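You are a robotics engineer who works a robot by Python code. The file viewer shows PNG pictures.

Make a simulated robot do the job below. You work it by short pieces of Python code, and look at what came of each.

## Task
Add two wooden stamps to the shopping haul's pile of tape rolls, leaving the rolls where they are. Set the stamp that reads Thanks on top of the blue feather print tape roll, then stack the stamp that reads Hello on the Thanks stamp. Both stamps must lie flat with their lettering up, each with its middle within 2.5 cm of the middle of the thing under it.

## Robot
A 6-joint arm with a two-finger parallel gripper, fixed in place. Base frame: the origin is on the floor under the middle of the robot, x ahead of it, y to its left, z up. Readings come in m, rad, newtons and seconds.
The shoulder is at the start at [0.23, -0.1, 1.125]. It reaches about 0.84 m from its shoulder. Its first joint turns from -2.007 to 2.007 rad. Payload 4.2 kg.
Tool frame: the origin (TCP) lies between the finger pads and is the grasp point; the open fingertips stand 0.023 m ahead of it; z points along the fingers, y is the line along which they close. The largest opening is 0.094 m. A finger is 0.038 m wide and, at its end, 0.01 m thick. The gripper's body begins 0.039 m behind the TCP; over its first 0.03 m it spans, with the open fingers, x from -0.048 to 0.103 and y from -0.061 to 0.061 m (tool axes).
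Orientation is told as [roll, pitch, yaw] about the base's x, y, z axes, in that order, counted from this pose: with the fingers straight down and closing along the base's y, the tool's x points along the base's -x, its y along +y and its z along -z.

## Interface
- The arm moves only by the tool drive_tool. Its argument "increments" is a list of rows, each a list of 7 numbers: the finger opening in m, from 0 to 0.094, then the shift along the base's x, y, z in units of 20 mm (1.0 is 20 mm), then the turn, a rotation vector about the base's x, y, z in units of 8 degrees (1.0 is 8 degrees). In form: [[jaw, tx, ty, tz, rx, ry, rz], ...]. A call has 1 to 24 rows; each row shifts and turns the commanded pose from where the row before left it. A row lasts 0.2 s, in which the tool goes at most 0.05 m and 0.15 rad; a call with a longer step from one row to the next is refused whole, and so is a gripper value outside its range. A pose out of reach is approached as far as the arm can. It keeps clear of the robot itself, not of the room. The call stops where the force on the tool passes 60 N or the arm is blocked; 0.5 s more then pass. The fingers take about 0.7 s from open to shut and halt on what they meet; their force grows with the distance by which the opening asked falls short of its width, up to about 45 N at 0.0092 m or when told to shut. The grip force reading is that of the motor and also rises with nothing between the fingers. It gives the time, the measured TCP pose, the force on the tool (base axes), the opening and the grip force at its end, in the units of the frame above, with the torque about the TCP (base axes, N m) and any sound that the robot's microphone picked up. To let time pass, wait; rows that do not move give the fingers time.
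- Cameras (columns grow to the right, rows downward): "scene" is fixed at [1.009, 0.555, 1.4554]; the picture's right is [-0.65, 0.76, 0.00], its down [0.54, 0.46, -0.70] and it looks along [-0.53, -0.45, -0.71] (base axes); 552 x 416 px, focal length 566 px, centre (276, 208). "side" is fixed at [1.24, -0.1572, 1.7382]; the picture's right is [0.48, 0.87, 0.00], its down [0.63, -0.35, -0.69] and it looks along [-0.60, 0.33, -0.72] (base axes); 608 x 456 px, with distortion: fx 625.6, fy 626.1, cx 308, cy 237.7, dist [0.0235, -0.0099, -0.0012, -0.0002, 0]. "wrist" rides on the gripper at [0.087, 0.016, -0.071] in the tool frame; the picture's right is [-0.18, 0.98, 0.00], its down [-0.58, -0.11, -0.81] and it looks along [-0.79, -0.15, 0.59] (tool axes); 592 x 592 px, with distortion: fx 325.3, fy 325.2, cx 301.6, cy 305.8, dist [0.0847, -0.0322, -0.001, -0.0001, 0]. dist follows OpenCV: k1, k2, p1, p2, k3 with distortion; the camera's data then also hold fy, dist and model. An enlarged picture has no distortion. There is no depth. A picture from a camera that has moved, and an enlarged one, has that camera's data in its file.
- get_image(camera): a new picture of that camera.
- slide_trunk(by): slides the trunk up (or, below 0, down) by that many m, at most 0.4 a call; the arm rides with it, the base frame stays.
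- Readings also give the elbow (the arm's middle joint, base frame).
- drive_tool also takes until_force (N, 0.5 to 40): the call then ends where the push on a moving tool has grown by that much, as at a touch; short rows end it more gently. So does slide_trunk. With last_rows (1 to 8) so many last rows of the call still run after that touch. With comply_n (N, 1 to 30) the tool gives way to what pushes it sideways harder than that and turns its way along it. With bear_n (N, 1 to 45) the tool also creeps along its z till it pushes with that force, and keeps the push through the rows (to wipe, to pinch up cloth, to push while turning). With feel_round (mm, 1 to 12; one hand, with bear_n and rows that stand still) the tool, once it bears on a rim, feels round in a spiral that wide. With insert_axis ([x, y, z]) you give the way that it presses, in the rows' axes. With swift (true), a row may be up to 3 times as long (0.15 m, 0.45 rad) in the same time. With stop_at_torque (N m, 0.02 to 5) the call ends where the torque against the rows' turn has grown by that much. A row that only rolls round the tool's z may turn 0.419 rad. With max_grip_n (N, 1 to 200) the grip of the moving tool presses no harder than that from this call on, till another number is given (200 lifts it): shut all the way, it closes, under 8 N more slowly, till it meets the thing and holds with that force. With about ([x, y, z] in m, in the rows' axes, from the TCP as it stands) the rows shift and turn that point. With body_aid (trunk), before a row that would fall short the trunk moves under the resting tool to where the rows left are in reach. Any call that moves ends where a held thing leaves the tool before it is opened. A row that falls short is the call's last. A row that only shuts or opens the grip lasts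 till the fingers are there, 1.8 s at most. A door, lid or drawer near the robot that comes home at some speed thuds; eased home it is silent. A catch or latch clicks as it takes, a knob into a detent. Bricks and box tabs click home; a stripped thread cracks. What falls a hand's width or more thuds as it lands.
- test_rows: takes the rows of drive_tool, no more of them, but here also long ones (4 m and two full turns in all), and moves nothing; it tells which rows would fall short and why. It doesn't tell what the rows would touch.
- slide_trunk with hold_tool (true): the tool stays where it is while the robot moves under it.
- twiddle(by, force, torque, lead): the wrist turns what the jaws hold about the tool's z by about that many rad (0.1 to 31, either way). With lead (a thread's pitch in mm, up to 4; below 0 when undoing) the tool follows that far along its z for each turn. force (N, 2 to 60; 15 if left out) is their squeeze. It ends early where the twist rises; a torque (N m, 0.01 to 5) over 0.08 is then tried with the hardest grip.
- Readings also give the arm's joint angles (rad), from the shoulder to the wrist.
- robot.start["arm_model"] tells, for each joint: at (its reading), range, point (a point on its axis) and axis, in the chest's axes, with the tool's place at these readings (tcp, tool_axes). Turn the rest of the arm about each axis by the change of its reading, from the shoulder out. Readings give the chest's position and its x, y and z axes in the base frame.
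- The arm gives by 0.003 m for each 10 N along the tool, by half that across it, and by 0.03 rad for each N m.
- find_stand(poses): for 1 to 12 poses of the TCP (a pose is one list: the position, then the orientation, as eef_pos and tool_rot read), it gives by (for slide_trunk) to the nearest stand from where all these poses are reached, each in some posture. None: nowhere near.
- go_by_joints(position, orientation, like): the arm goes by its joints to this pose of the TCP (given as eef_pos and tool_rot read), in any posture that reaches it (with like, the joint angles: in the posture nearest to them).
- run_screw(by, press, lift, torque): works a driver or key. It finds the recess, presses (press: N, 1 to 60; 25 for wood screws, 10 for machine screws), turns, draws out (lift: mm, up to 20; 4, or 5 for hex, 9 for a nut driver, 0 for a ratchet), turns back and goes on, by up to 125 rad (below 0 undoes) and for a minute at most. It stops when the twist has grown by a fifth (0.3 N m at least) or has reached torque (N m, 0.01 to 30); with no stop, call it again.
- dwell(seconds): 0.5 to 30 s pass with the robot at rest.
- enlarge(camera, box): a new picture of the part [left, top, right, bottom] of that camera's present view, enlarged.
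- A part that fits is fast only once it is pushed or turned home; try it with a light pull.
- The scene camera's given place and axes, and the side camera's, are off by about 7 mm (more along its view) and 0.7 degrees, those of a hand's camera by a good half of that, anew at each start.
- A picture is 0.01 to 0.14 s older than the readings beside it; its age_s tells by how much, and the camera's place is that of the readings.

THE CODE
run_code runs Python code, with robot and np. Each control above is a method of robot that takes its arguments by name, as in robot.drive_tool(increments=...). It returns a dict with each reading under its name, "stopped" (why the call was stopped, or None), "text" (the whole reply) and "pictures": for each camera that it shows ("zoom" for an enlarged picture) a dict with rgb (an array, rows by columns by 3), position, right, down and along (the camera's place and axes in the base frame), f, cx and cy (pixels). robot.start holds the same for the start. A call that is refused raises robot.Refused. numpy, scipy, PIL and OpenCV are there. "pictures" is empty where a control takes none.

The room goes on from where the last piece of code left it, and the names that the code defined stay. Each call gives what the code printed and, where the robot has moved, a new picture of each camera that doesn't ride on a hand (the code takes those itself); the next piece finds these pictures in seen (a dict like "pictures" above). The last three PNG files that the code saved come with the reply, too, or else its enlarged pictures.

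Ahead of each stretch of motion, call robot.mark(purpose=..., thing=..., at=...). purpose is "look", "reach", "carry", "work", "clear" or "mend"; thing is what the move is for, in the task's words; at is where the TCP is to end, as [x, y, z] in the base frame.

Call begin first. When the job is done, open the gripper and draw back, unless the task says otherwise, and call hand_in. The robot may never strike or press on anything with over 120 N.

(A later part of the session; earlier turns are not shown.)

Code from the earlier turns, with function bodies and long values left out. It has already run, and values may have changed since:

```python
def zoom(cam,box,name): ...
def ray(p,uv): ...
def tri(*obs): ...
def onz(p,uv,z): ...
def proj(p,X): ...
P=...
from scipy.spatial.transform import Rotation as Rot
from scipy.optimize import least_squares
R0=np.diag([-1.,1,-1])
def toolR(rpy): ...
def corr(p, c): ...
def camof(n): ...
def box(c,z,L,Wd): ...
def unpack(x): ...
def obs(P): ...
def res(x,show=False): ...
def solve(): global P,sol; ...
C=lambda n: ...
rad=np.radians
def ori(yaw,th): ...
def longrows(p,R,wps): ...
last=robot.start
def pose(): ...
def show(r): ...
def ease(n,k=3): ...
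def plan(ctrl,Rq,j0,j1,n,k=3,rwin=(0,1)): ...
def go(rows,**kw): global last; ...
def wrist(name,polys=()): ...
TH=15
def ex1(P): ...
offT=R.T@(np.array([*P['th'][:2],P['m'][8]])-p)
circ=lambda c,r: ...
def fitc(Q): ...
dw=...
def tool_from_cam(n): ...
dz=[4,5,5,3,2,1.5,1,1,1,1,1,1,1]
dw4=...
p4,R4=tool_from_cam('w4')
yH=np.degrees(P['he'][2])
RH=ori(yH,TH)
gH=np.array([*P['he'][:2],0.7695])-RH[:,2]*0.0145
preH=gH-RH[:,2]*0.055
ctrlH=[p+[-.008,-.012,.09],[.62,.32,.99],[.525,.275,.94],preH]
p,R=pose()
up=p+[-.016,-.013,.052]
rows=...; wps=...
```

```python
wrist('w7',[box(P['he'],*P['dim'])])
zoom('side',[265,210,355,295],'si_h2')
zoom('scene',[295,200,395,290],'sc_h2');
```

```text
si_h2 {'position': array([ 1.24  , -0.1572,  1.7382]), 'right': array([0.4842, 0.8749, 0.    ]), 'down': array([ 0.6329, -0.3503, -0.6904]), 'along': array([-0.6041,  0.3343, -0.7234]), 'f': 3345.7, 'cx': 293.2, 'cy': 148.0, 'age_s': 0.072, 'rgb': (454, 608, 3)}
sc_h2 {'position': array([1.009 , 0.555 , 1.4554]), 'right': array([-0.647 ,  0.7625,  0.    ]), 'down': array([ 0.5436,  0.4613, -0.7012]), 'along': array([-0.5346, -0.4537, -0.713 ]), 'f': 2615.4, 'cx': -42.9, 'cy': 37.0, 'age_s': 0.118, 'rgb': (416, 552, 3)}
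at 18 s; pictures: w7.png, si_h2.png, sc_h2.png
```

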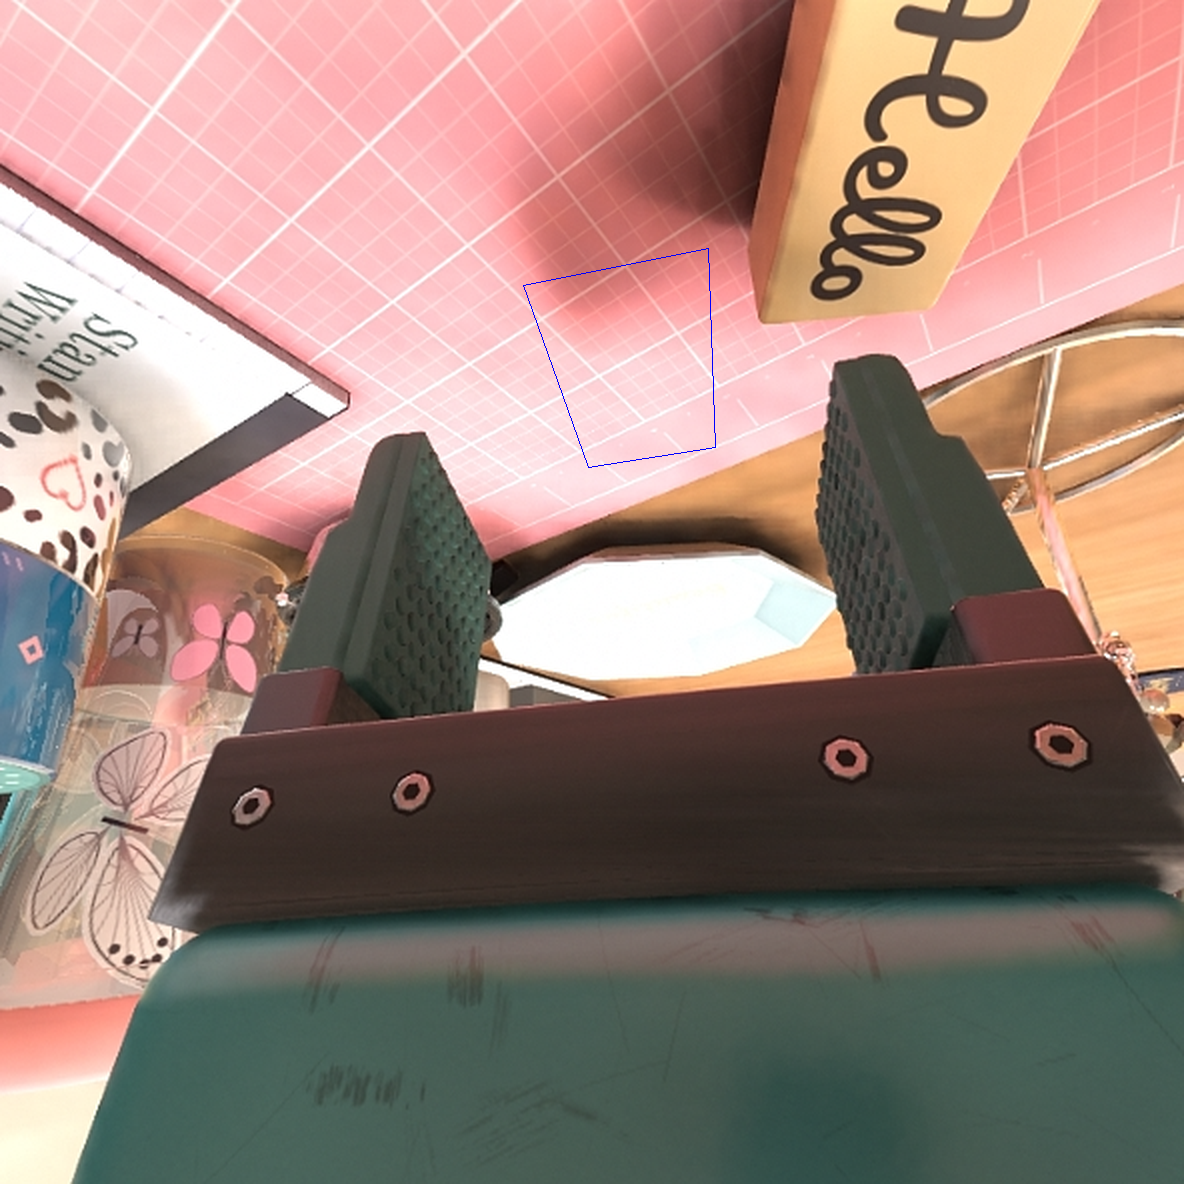

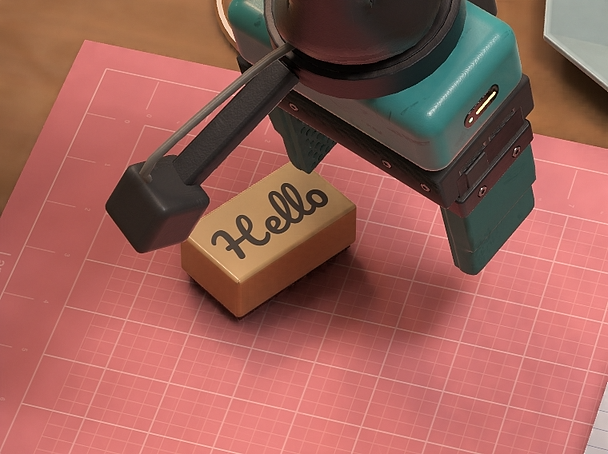

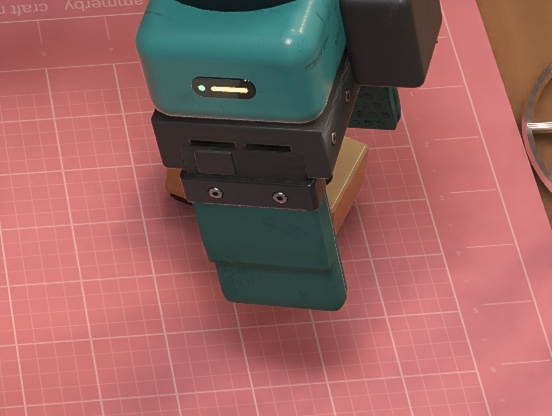

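```python
def fitbox(O,x0,z=None):
    def f(x):
        B=box(x[:3],x[3] if z is None else z,*P['dim'][1:])
        return np.concatenate([(proj(C(n),B[i])-np.array(uv))/s for n,i,uv,s in O])
    s=least_squares(f,x0 if z is None else x0[:3],x_scale='jac');print(s.x,np.degrees(s.x[2]),np.round(s.fun,1));return s.x
O=[('si_h2',1,(240,282),2),('si_h2',2,(357,206),2),('w7',2,(760/2,324/2),1),('w7',3,(935/2,311/2),1),('sc_h2',3,(369,143),2)]
fitbox(O,[.48,.25,2.0,.778]);h2=fitbox(O,[.48,.25,2.0,.778],P['dim'][0])
zoom('side',[380,240,456,316],'si_c')
O=[('sc_c',0,(275,53),2),('sc_c',1,(169,76),2),('sc_c',2,(226,241),2),('sc_c',3,(339,214),2),('w5',0,(682/2,279/2),1),('w5',1,(506/2,314/2),1),('w5',2,(568/2,480/2),1),('w5',3,(693/2,461/2),1)]
t2=fitbox(O,[.696,.368,.96,.878])
wrist('w7',[box(h2,*P['dim'])])
```

```text
[0.4776 0.2528 1.7809 0.7799] 102.03805175233362 [-0.7  0.8  0.8  0.2  0.6  0.5  0.3  0.3 -0.6  1. ]
[0.4767 0.2538 1.7829] 102.15160974707287 [-0.1  0.9  1.2  0.3  1.3 -0.3  0.1 -0.7  1.   2.3]
si_c {'position': array([ 1.24  , -0.1572,  1.7382]), 'right': array([0.4842, 0.8749, 0.    ]), 'down': array([ 0.6329, -0.3503, -0.6904]), 'along': array([-0.6041,  0.3343, -0.7234]), 'f': 3746.4, 'cx': -354.3, 'cy': -14.1, 'age_s': 0.072, 'rgb': (454, 608, 3)}
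[0.6957 0.3671 0.9528 0.8786] 54.59156693420316 [-1.2 -0.1 -0.1  0.1  0.5  0.  -1.1  0.3  0.3  0.8 -0.1 -1.3  1.4 -0.1
  0.1  1.1]
at 18 s; pictures: si_c.png, w7.png
```

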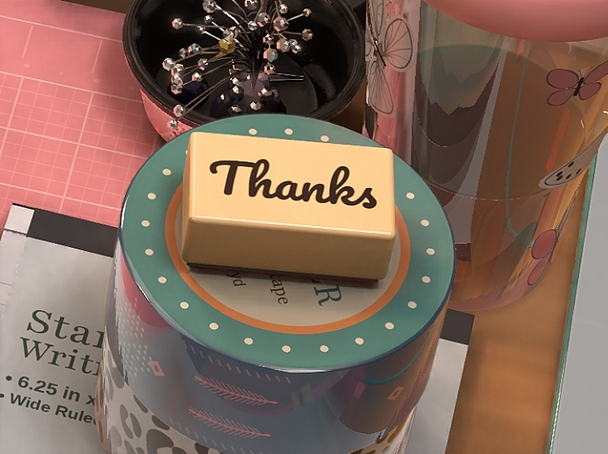

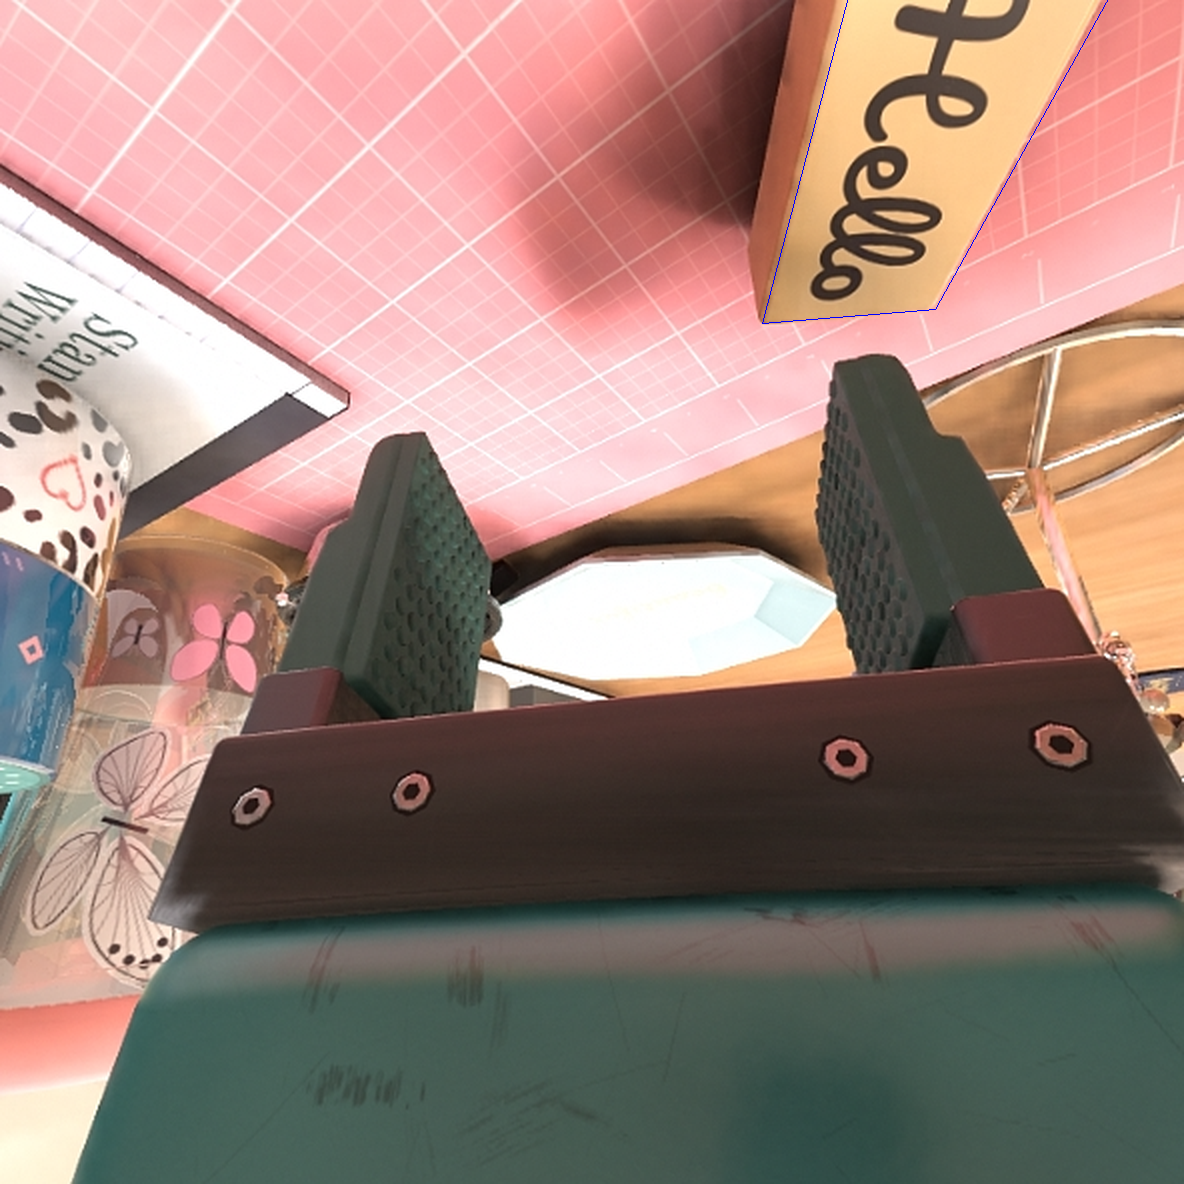

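```python
h2=np.array([.4772,.2533,rad(102.5)])
RH=ori(102.5,TH)
gH=np.array([*h2[:2],0.770])-RH[:,2]*0.0145
rows,wps=plan([gH+[.004,.003,.056],gH+[0,-.003,.05],gH],RH,.07,.066,9,k=2,rwin=(0,.65))
ok=True
for q,Rq,j in wps:
    e=(q-gH)@RH[:,1];print(q,round(e,4))
    if q[2]<.814 and abs(e)>.008: ok=False
assert ok
robot.mark(purpose='reach',thing='Hello stamp',at=[float(a) for a in gH])
go(rows)
wrist('w8',[box(h2,*P['dim'])])
```

```text
max step 0.013589220291650557 0.030883058082025
[0.5139 0.2876 0.8358] -0.0432
[0.5066 0.2796 0.8365] -0.0344
[0.4975 0.2694 0.8366] -0.0233
[0.4886 0.2595 0.8341] -0.0125
[0.4818 0.252  0.8255] -0.0042
[0.479  0.2493 0.8125] -0.0009
[0.4782 0.249  0.7989] -0.0
[0.478  0.2494 0.7881] 0.0
[0.478  0.2496 0.784 ] 0.0
{'stopped': None, 'time_s': 20.1, 'eef_pos': [0.4788, 0.2486, 0.8021], 'tool_rot': [0.049, -0.251, 1.776], 'force': [-0.5, -1.9, 55.1], 'moment': [-1.14, 1.73, 0.06], 'width': 0.0666, 'grasp_force': 1.6, 'joint angles': [-0.815, 1.042, 0.0, 1.934, -0.234, 0.061, -0.942], 'chest position': [0.2289, -0.0002, 1.126]}
[]
at 20 s; pictures: scene, side, w8.png
```

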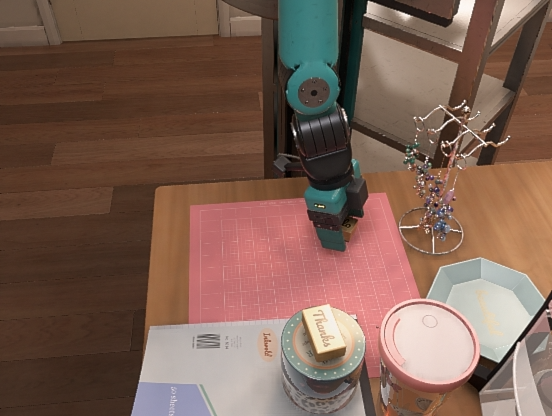

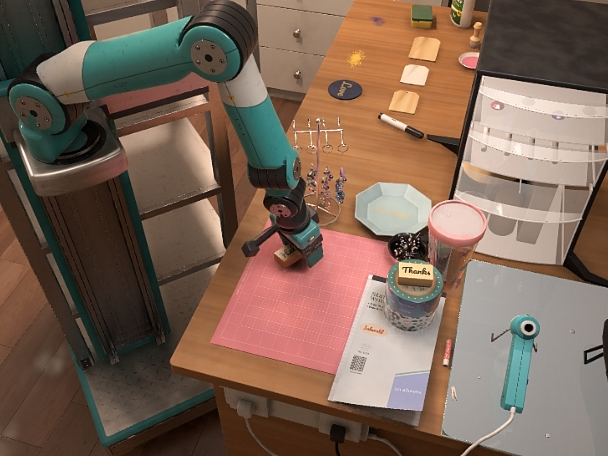

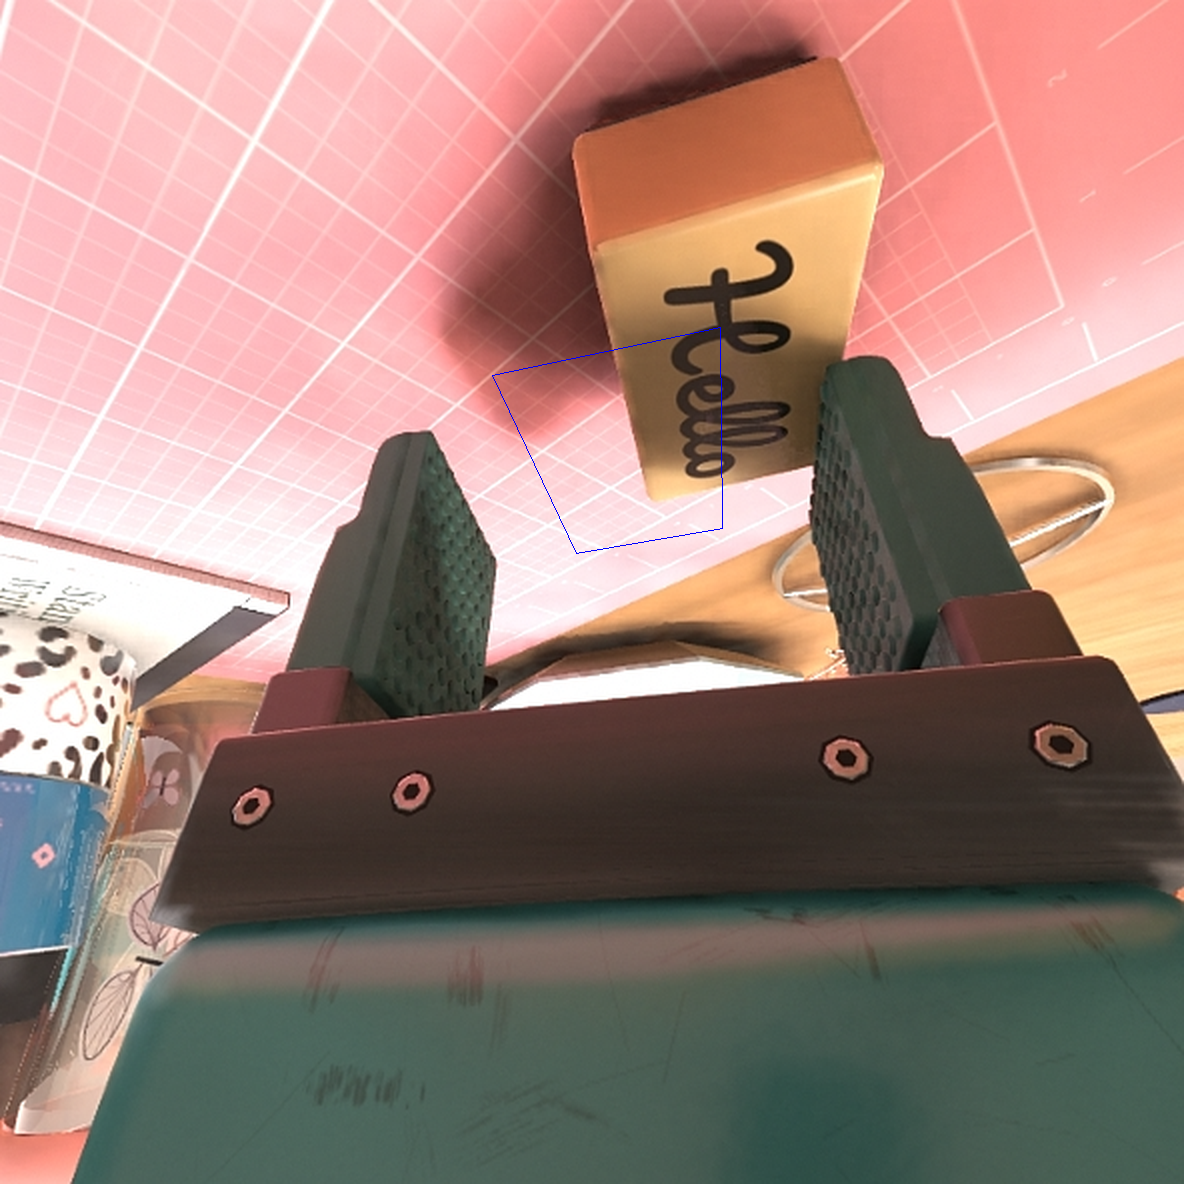

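```python
robot.mark(purpose='mend',thing='Hello stamp',at=[float(gH[0]),float(gH[1]),0.818])
go([[.066,0,0,.4,0,0,0],[.066,0,0,.55,0,0,0],[.066,0,0,.5,0,0,0],[.066,0,0,.25,0,0,0]])
wrist('w9',[box(h2,*P['dim'])])
zoom('side',[245,210,335,295],'si_h3')
zoom('scene',[295,180,395,270],'sc_h3');
```

```text
{'stopped': None, 'time_s': 21.4, 'eef_pos': [0.4772, 0.2482, 0.8178], 'tool_rot': [0.003, -0.262, 1.786], 'force': [-0.4, -0.8, -1.0], 'moment': [0.03, -0.01, 0.0], 'width': 0.0663, 'grasp_force': 0.1, 'joint angles': [-0.827, 0.988, 0.0, 1.988, -0.215, 0.017, -0.941], 'chest position': [0.2302, 0.0003, 1.1241]}
[]
si_h3 {'position': array([ 1.24  , -0.1572,  1.7382]), 'right': array([0.4842, 0.8749, 0.    ]), 'down': array([ 0.6329, -0.3503, -0.6904]), 'along': array([-0.6041,  0.3343, -0.7234]), 'f': 3345.7, 'cx': 400.0, 'cy': 148.0, 'age_s': 0.113, 'rgb': (454, 608, 3)}
sc_h3 {'position': array([1.009 , 0.555 , 1.4554]), 'right': array([-0.647 ,  0.7625,  0.    ]), 'down': array([ 0.5436,  0.4613, -0.7012]), 'along': array([-0.5346, -0.4537, -0.713 ]), 'f': 2615.4, 'cx': -42.9, 'cy': 129.4, 'age_s': 0.092, 'rgb': (416, 552, 3)}
at 21 s; pictures: scene, side, w9.png, si_h3.png, sc_h3.png
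```

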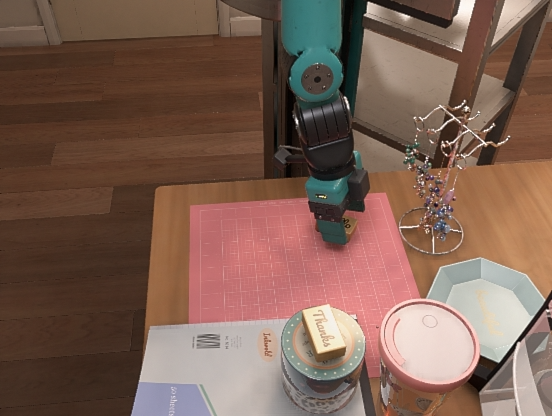

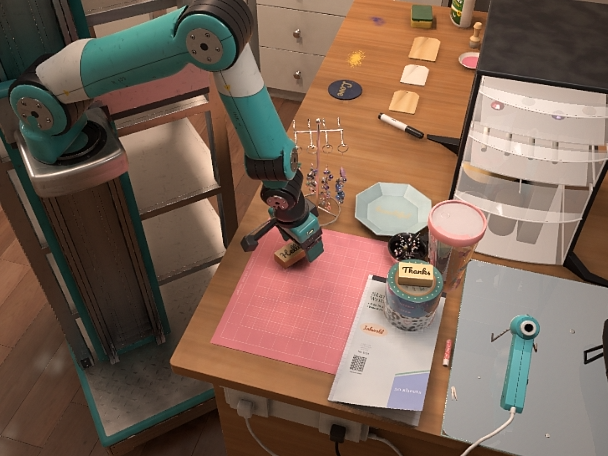

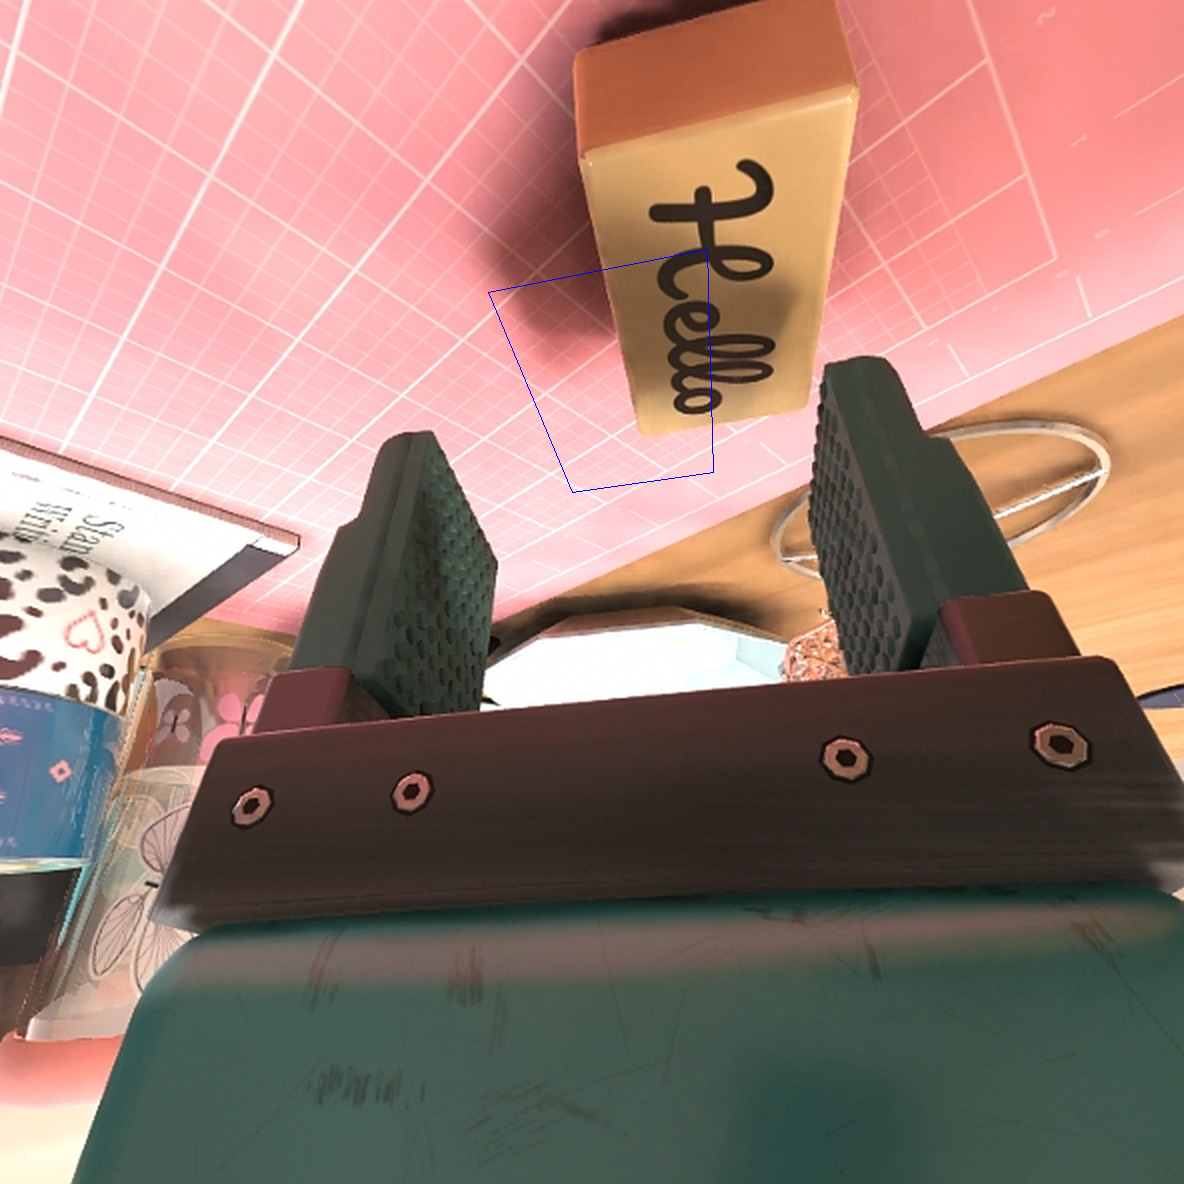

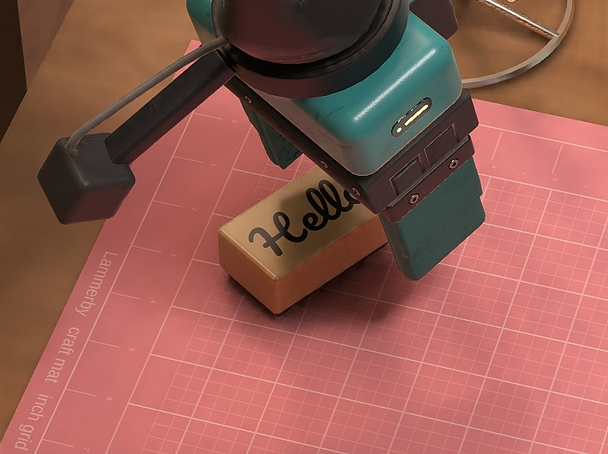

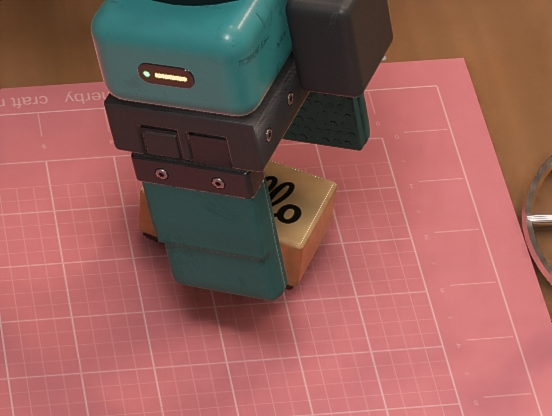

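```python
H=lambda n,L:[(n,i,(u/2,v/2),1) for i,(u,v) in enumerate(L)]
fitbox(H('w8',[(885,162),(593,246),(650,501),(815,465)]),[.46,.23,1.8,.778],.779)
O=H('w9',[(859,84),(584,153),(638,437),(808,408)])+[('si_h3',0,(217,229),2),('si_h3',1,(276,280),2),('sc_h3',2,(303,249),2),('sc_h3',3,(338,182),2)]
h3=fitbox(O,[.46,.23,1.8,.778])
last=robot.dwell(seconds=1.0);show(last)
wrist('w10',[box(h3[:3],h3[3],*P['dim'][1:])])
```

```text
[0.4625 0.2309 1.8011] 103.19527120202456 [ 0.9  1.5 -2.1 -1.6 -0.6  0.1  2.6  1.9]
[0.4624 0.2312 1.7985 0.7788] 103.04615412692628 [ 2.  -0.7 -2.1 -0.3  1.4  0.5 -0.5  1.2  1.2 -0.   1.  -0.   0.2  0.8
  0.8  1.3]
{'stopped': None, 'time_s': 22.4, 'eef_pos': [0.4773, 0.2482, 0.8177], 'tool_rot': [0.003, -0.262, 1.786], 'force': [0.0, -0.5, -0.3], 'moment': [-0.01, 0.03, 0.03], 'width': 0.0663, 'grasp_force': 0.1, 'joint angles': [-0.827, 0.988, 0.0, 1.988, -0.215, 0.016, -0.941], 'chest position': [0.2303, 0.0003, 1.1242]}
[]
at 22 s; pictures: scene, side, w10.png
```

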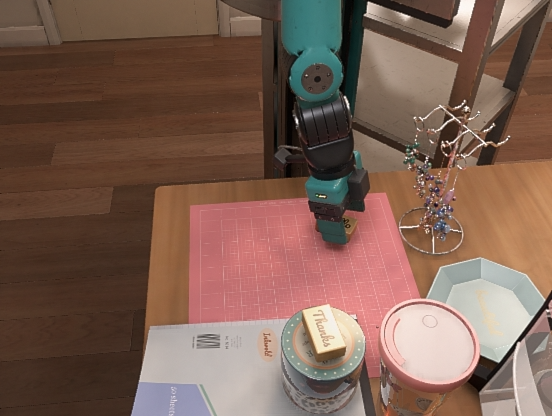

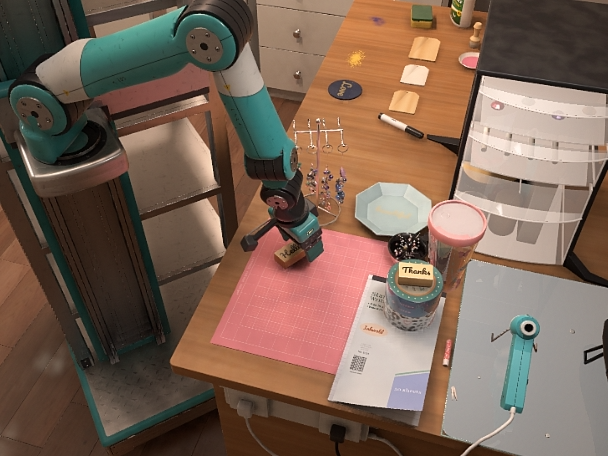

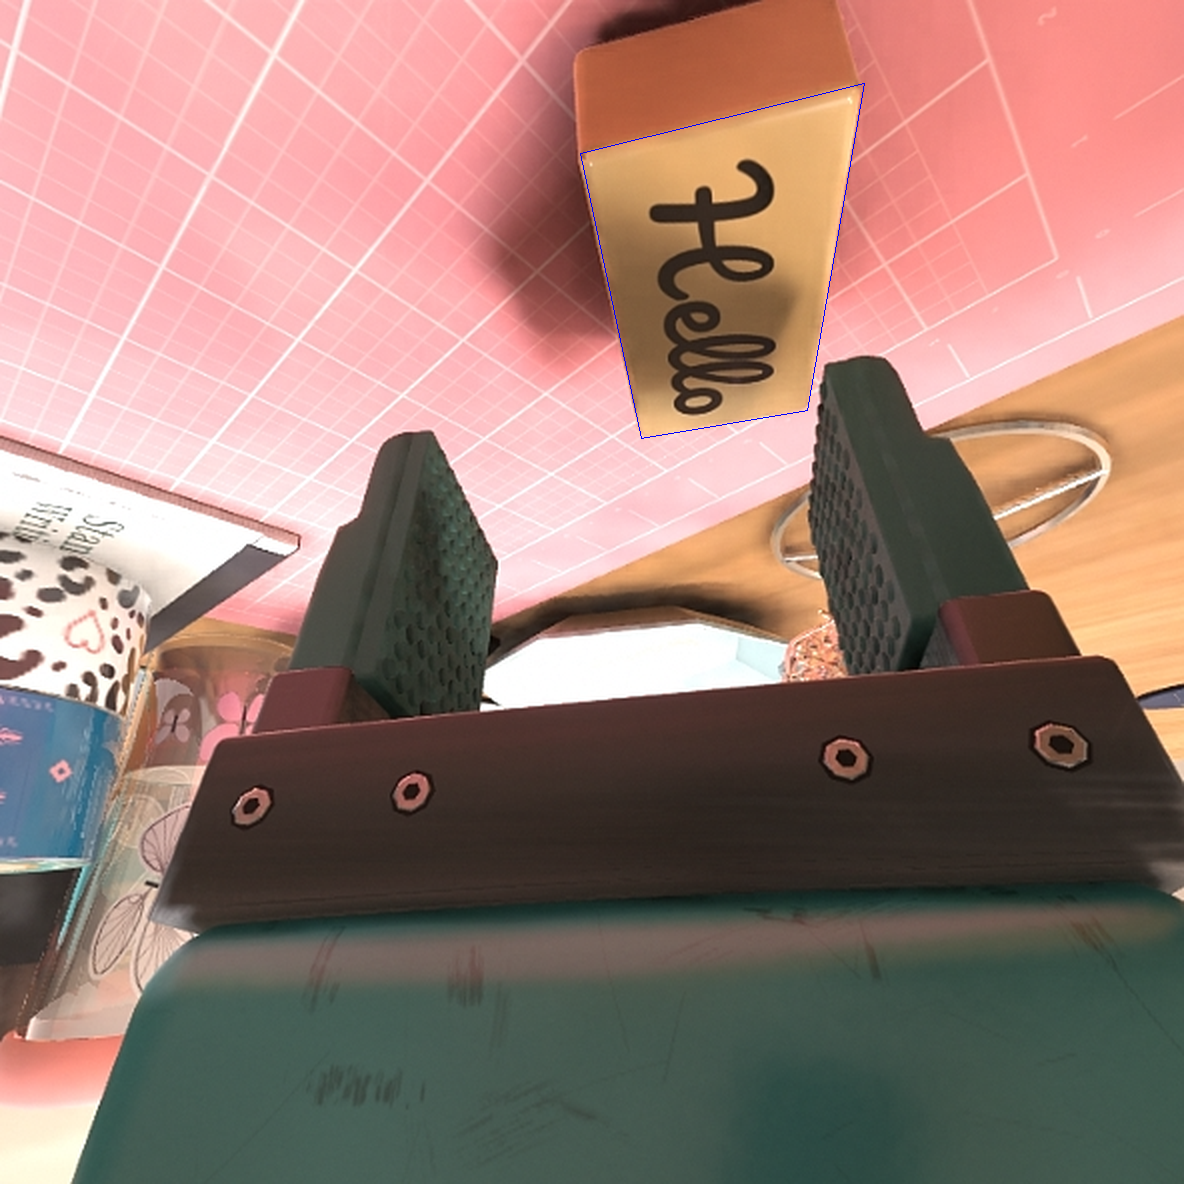

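```python
RH=ori(np.degrees(h3[2]),TH)
gH=np.array([*h3[:2],0.7697])-RH[:,2]*0.0145
rows,wps=plan([gH+[.001,0,.036],gH],RH,.085,.085,7,k=1.5,rwin=(0,.5))
for q,Rq,j in wps: print(q,round((q-gH)@RH[:,1],4))
robot.mark(purpose='reach',thing='Hello stamp',at=[float(a) for a in gH])
go(rows,until_force=8)
wrist('w11',[box(h3[:3],h3[3],*P['dim'][1:])])
```

```text
max step 0.008377018559180922 0.0041629491293153215
[0.4755 0.2454 0.8178] -0.0159
[0.4711 0.2385 0.816 ] -0.0101
[0.4676 0.2331 0.8108] -0.0054
[0.4653 0.2298 0.8035] -0.0025
[0.464  0.2282 0.7954] -0.0009
[0.4634 0.2276 0.7871] -0.0001
[0.4633 0.2275 0.7837] 0.0
{'stopped': None, 'time_s': 24.8, 'eef_pos': [0.4636, 0.2291, 0.7825], 'tool_rot': [0.002, -0.261, 1.796], 'force': [0.4, -0.4, 0.2], 'moment': [0.0, -0.01, 0.01], 'width': 0.0852, 'grasp_force': 0.1, 'joint angles': [-0.817, 1.072, 0.0, 2.026, -0.22, -0.096, -0.986], 'chest position': [0.2303, 0.0003, 1.1242]}
[]
at 25 s; pictures: scene, side, w11.png
```

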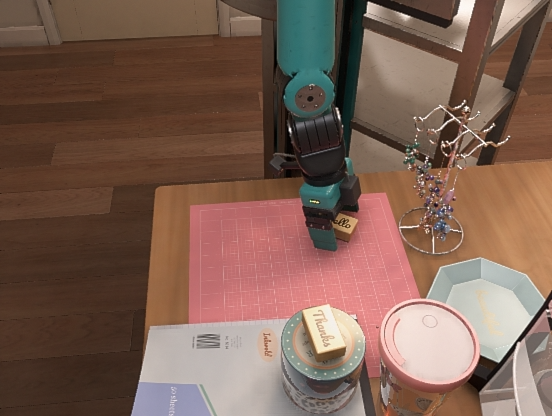

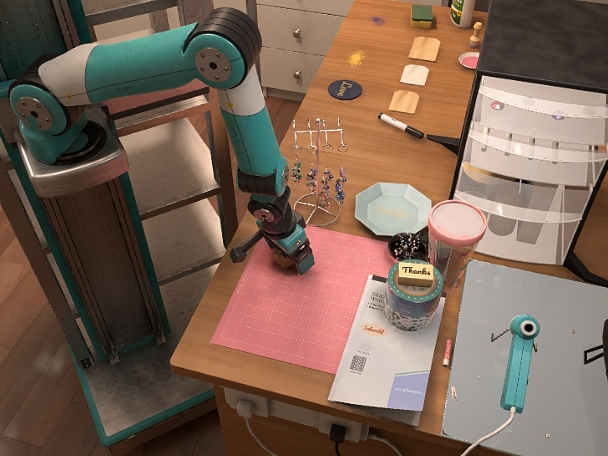

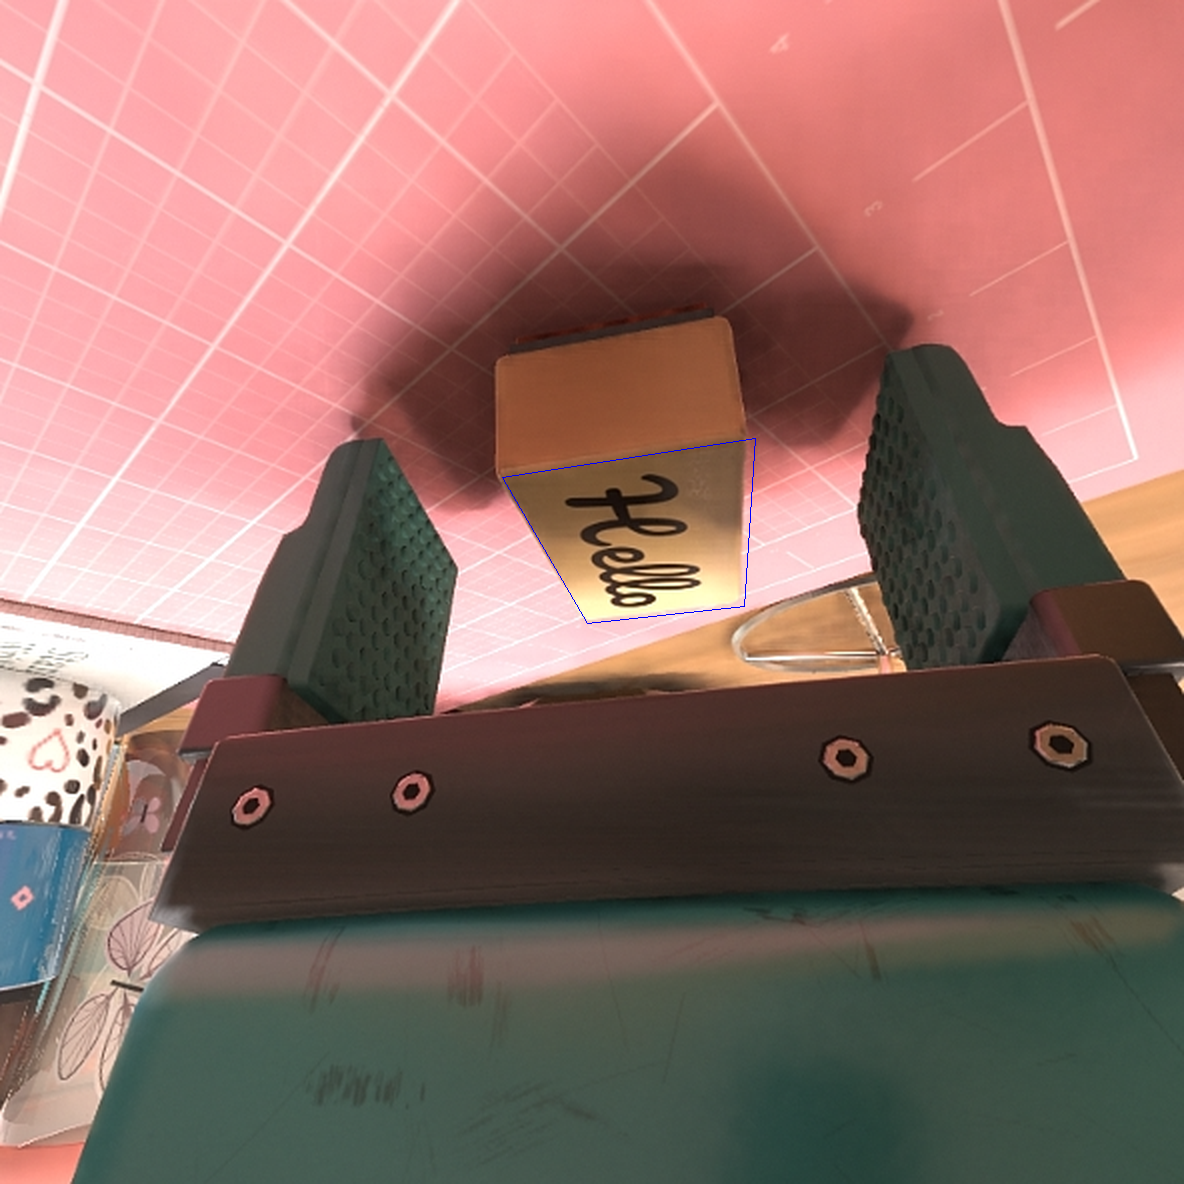

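```python
go([[0,0,0,0,0,0,0]],max_grip_n=18)
wrist('w12',[box(h3[:3],h3[3],*P['dim'][1:])])
zoom('scene',[270,290,390,400],'sc_d');
```

```text
{'stopped': None, 'time_s': 28.0, 'eef_pos': [0.4638, 0.2289, 0.7828], 'tool_rot': [-0.001, -0.265, 1.804], 'force': [0.1, 0.3, -0.2], 'moment': [0.02, -0.02, 0.0], 'width': 0.0355, 'grasp_force': 17.6, 'joint angles': [-0.815, 1.07, 0.0, 2.03, -0.22, -0.105, -0.997], 'chest position': [0.2302, 0.0003, 1.1242]}
[]
sc_d {'position': array([1.009 , 0.555 , 1.4554]), 'right': array([-0.647 ,  0.7625,  0.    ]), 'down': array([ 0.5436,  0.4613, -0.7012]), 'along': array([-0.5346, -0.4537, -0.713 ]), 'f': 2139.8, 'cx': 71.8, 'cy': -310.1, 'age_s': 0.116, 'rgb': (416, 552, 3)}
at 28 s; pictures: scene, side, w12.png, sc_d.png
```

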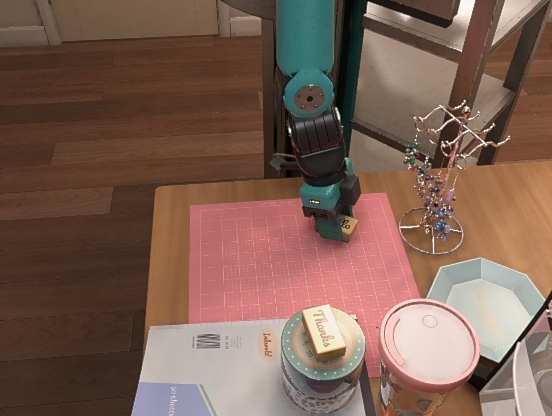

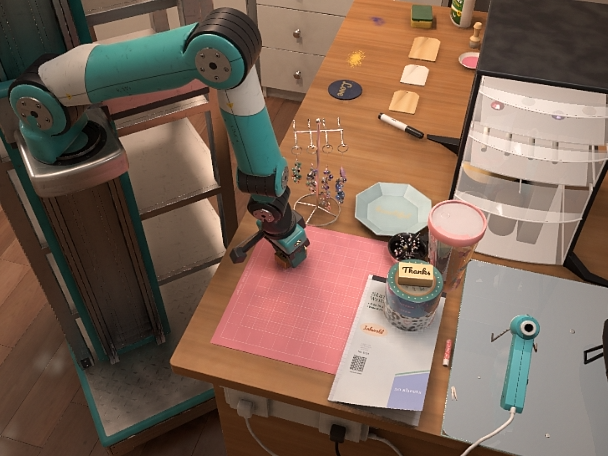

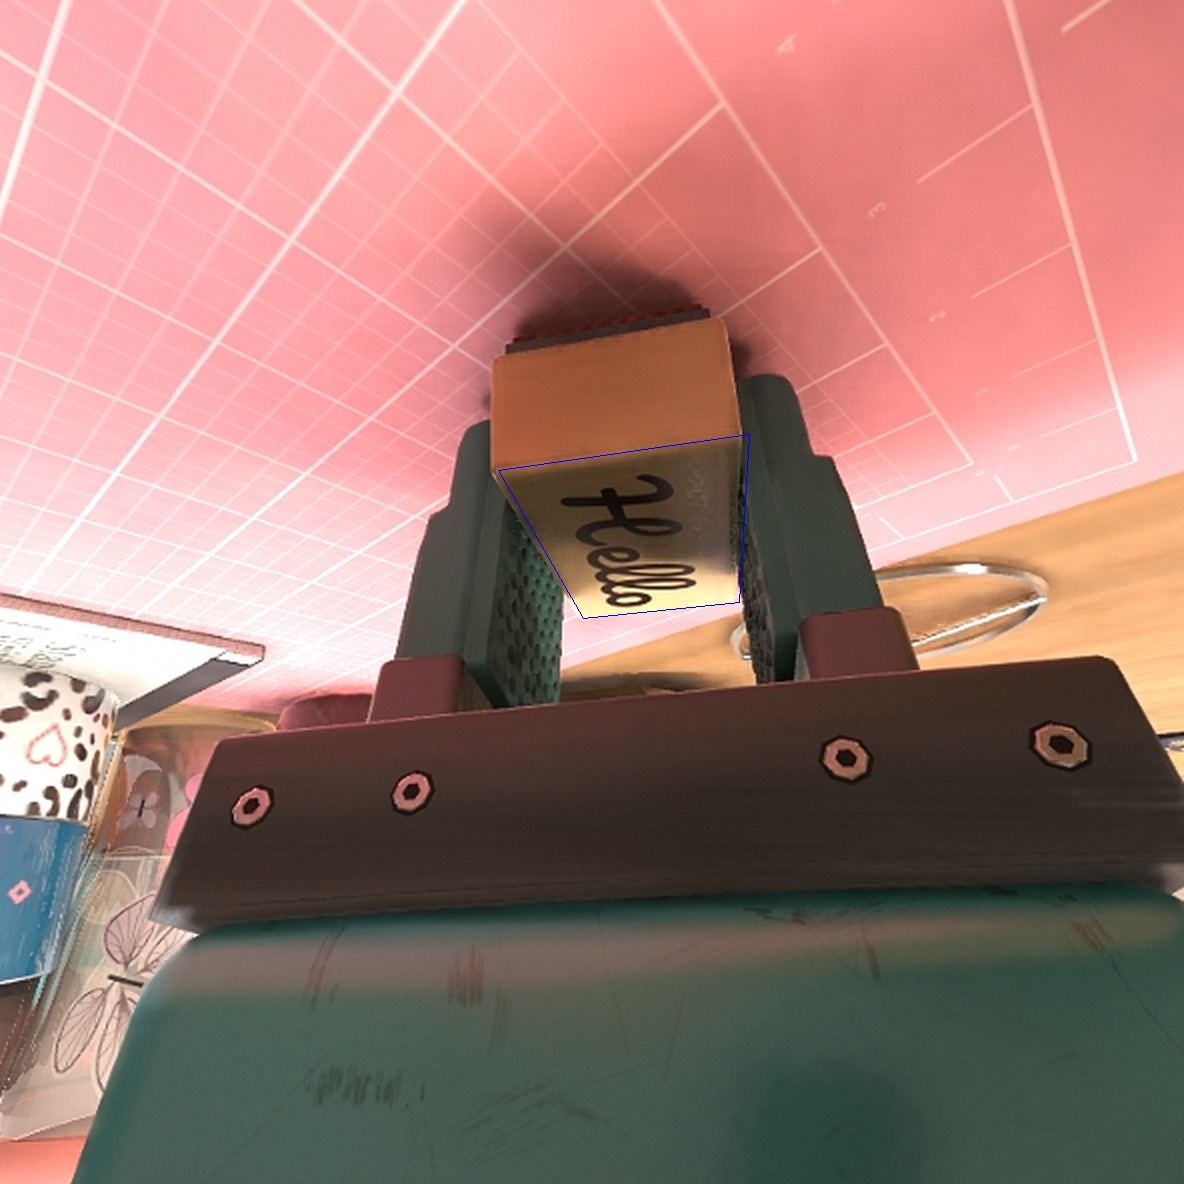

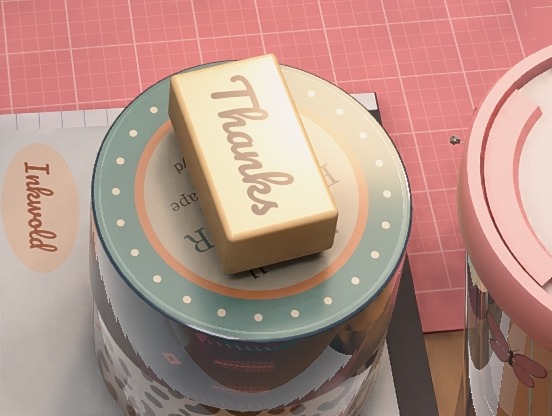

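```python
p,R=pose()
RP=ori(54.8,TH)
plH=np.array([.693,.3640,.909])
rows,wps=plan([[p[0]+.003,p[1],0.93],[.61,.31,1.0],plH+[0,0,.021]],RP,0,0,18,rwin=(.08,.92))
for q,_,_ in wps[::2]: print(q,np.linalg.norm((q-plH)[:2]).round(3))
t=robot.test_rows(increments=rows)['text'];print(t);assert 'every row' in t
robot.mark(purpose='carry',thing='Hello stamp',at=[float(a) for a in plH])
go(rows)
wrist('w13',[box(t2[:3],t2[3],*P['dim'][1:])])
zoom('scene',[270,280,390,390],'sc_e');print(tool_from_cam('w13')[0])
```

```text
max step 0.024346481928382416 0.06636163853558148
[0.464  0.2289 0.7877] 0.266
[0.468  0.2309 0.8214] 0.261
[0.4834 0.2392 0.8668] 0.244
[0.5091 0.2536 0.9054] 0.215
[0.5428 0.273  0.9344] 0.176
[0.5819 0.2958 0.9522] 0.13
[0.6233 0.3206 0.9572] 0.082
[0.6639 0.3455 0.948 ] 0.034
[0.6896 0.3618 0.9327] 0.004
every row is in reach
{'stopped': None, 'time_s': 31.8, 'eef_pos': [0.694, 0.3637, 0.93], 'tool_rot': [-0.001, -0.262, 0.954], 'force': [0.5, 0.5, 0.1], 'moment': [0.02, 0.01, -0.01], 'width': 0.0355, 'grasp_force': 17.2, 'joint angles': [-0.764, 1.126, 0.0, 1.031, -0.065, 0.726, -0.141], 'chest position': [0.2303, 0.0003, 1.1242]}
[]
sc_e {'position': array([1.009 , 0.555 , 1.4554]), 'right': array([-0.647 ,  0.7625,  0.    ]), 'down': array([ 0.5436,  0.4613, -0.7012]), 'along': array([-0.5346, -0.4537, -0.713 ]), 'f': 2139.8, 'cx': 71.8, 'cy': -272.3, 'age_s': 0.098, 'rgb': (416, 552, 3)}
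[0.6939 0.3636 0.9297]
at 32 s; pictures: scene, side, w13.png, sc_e.png
```

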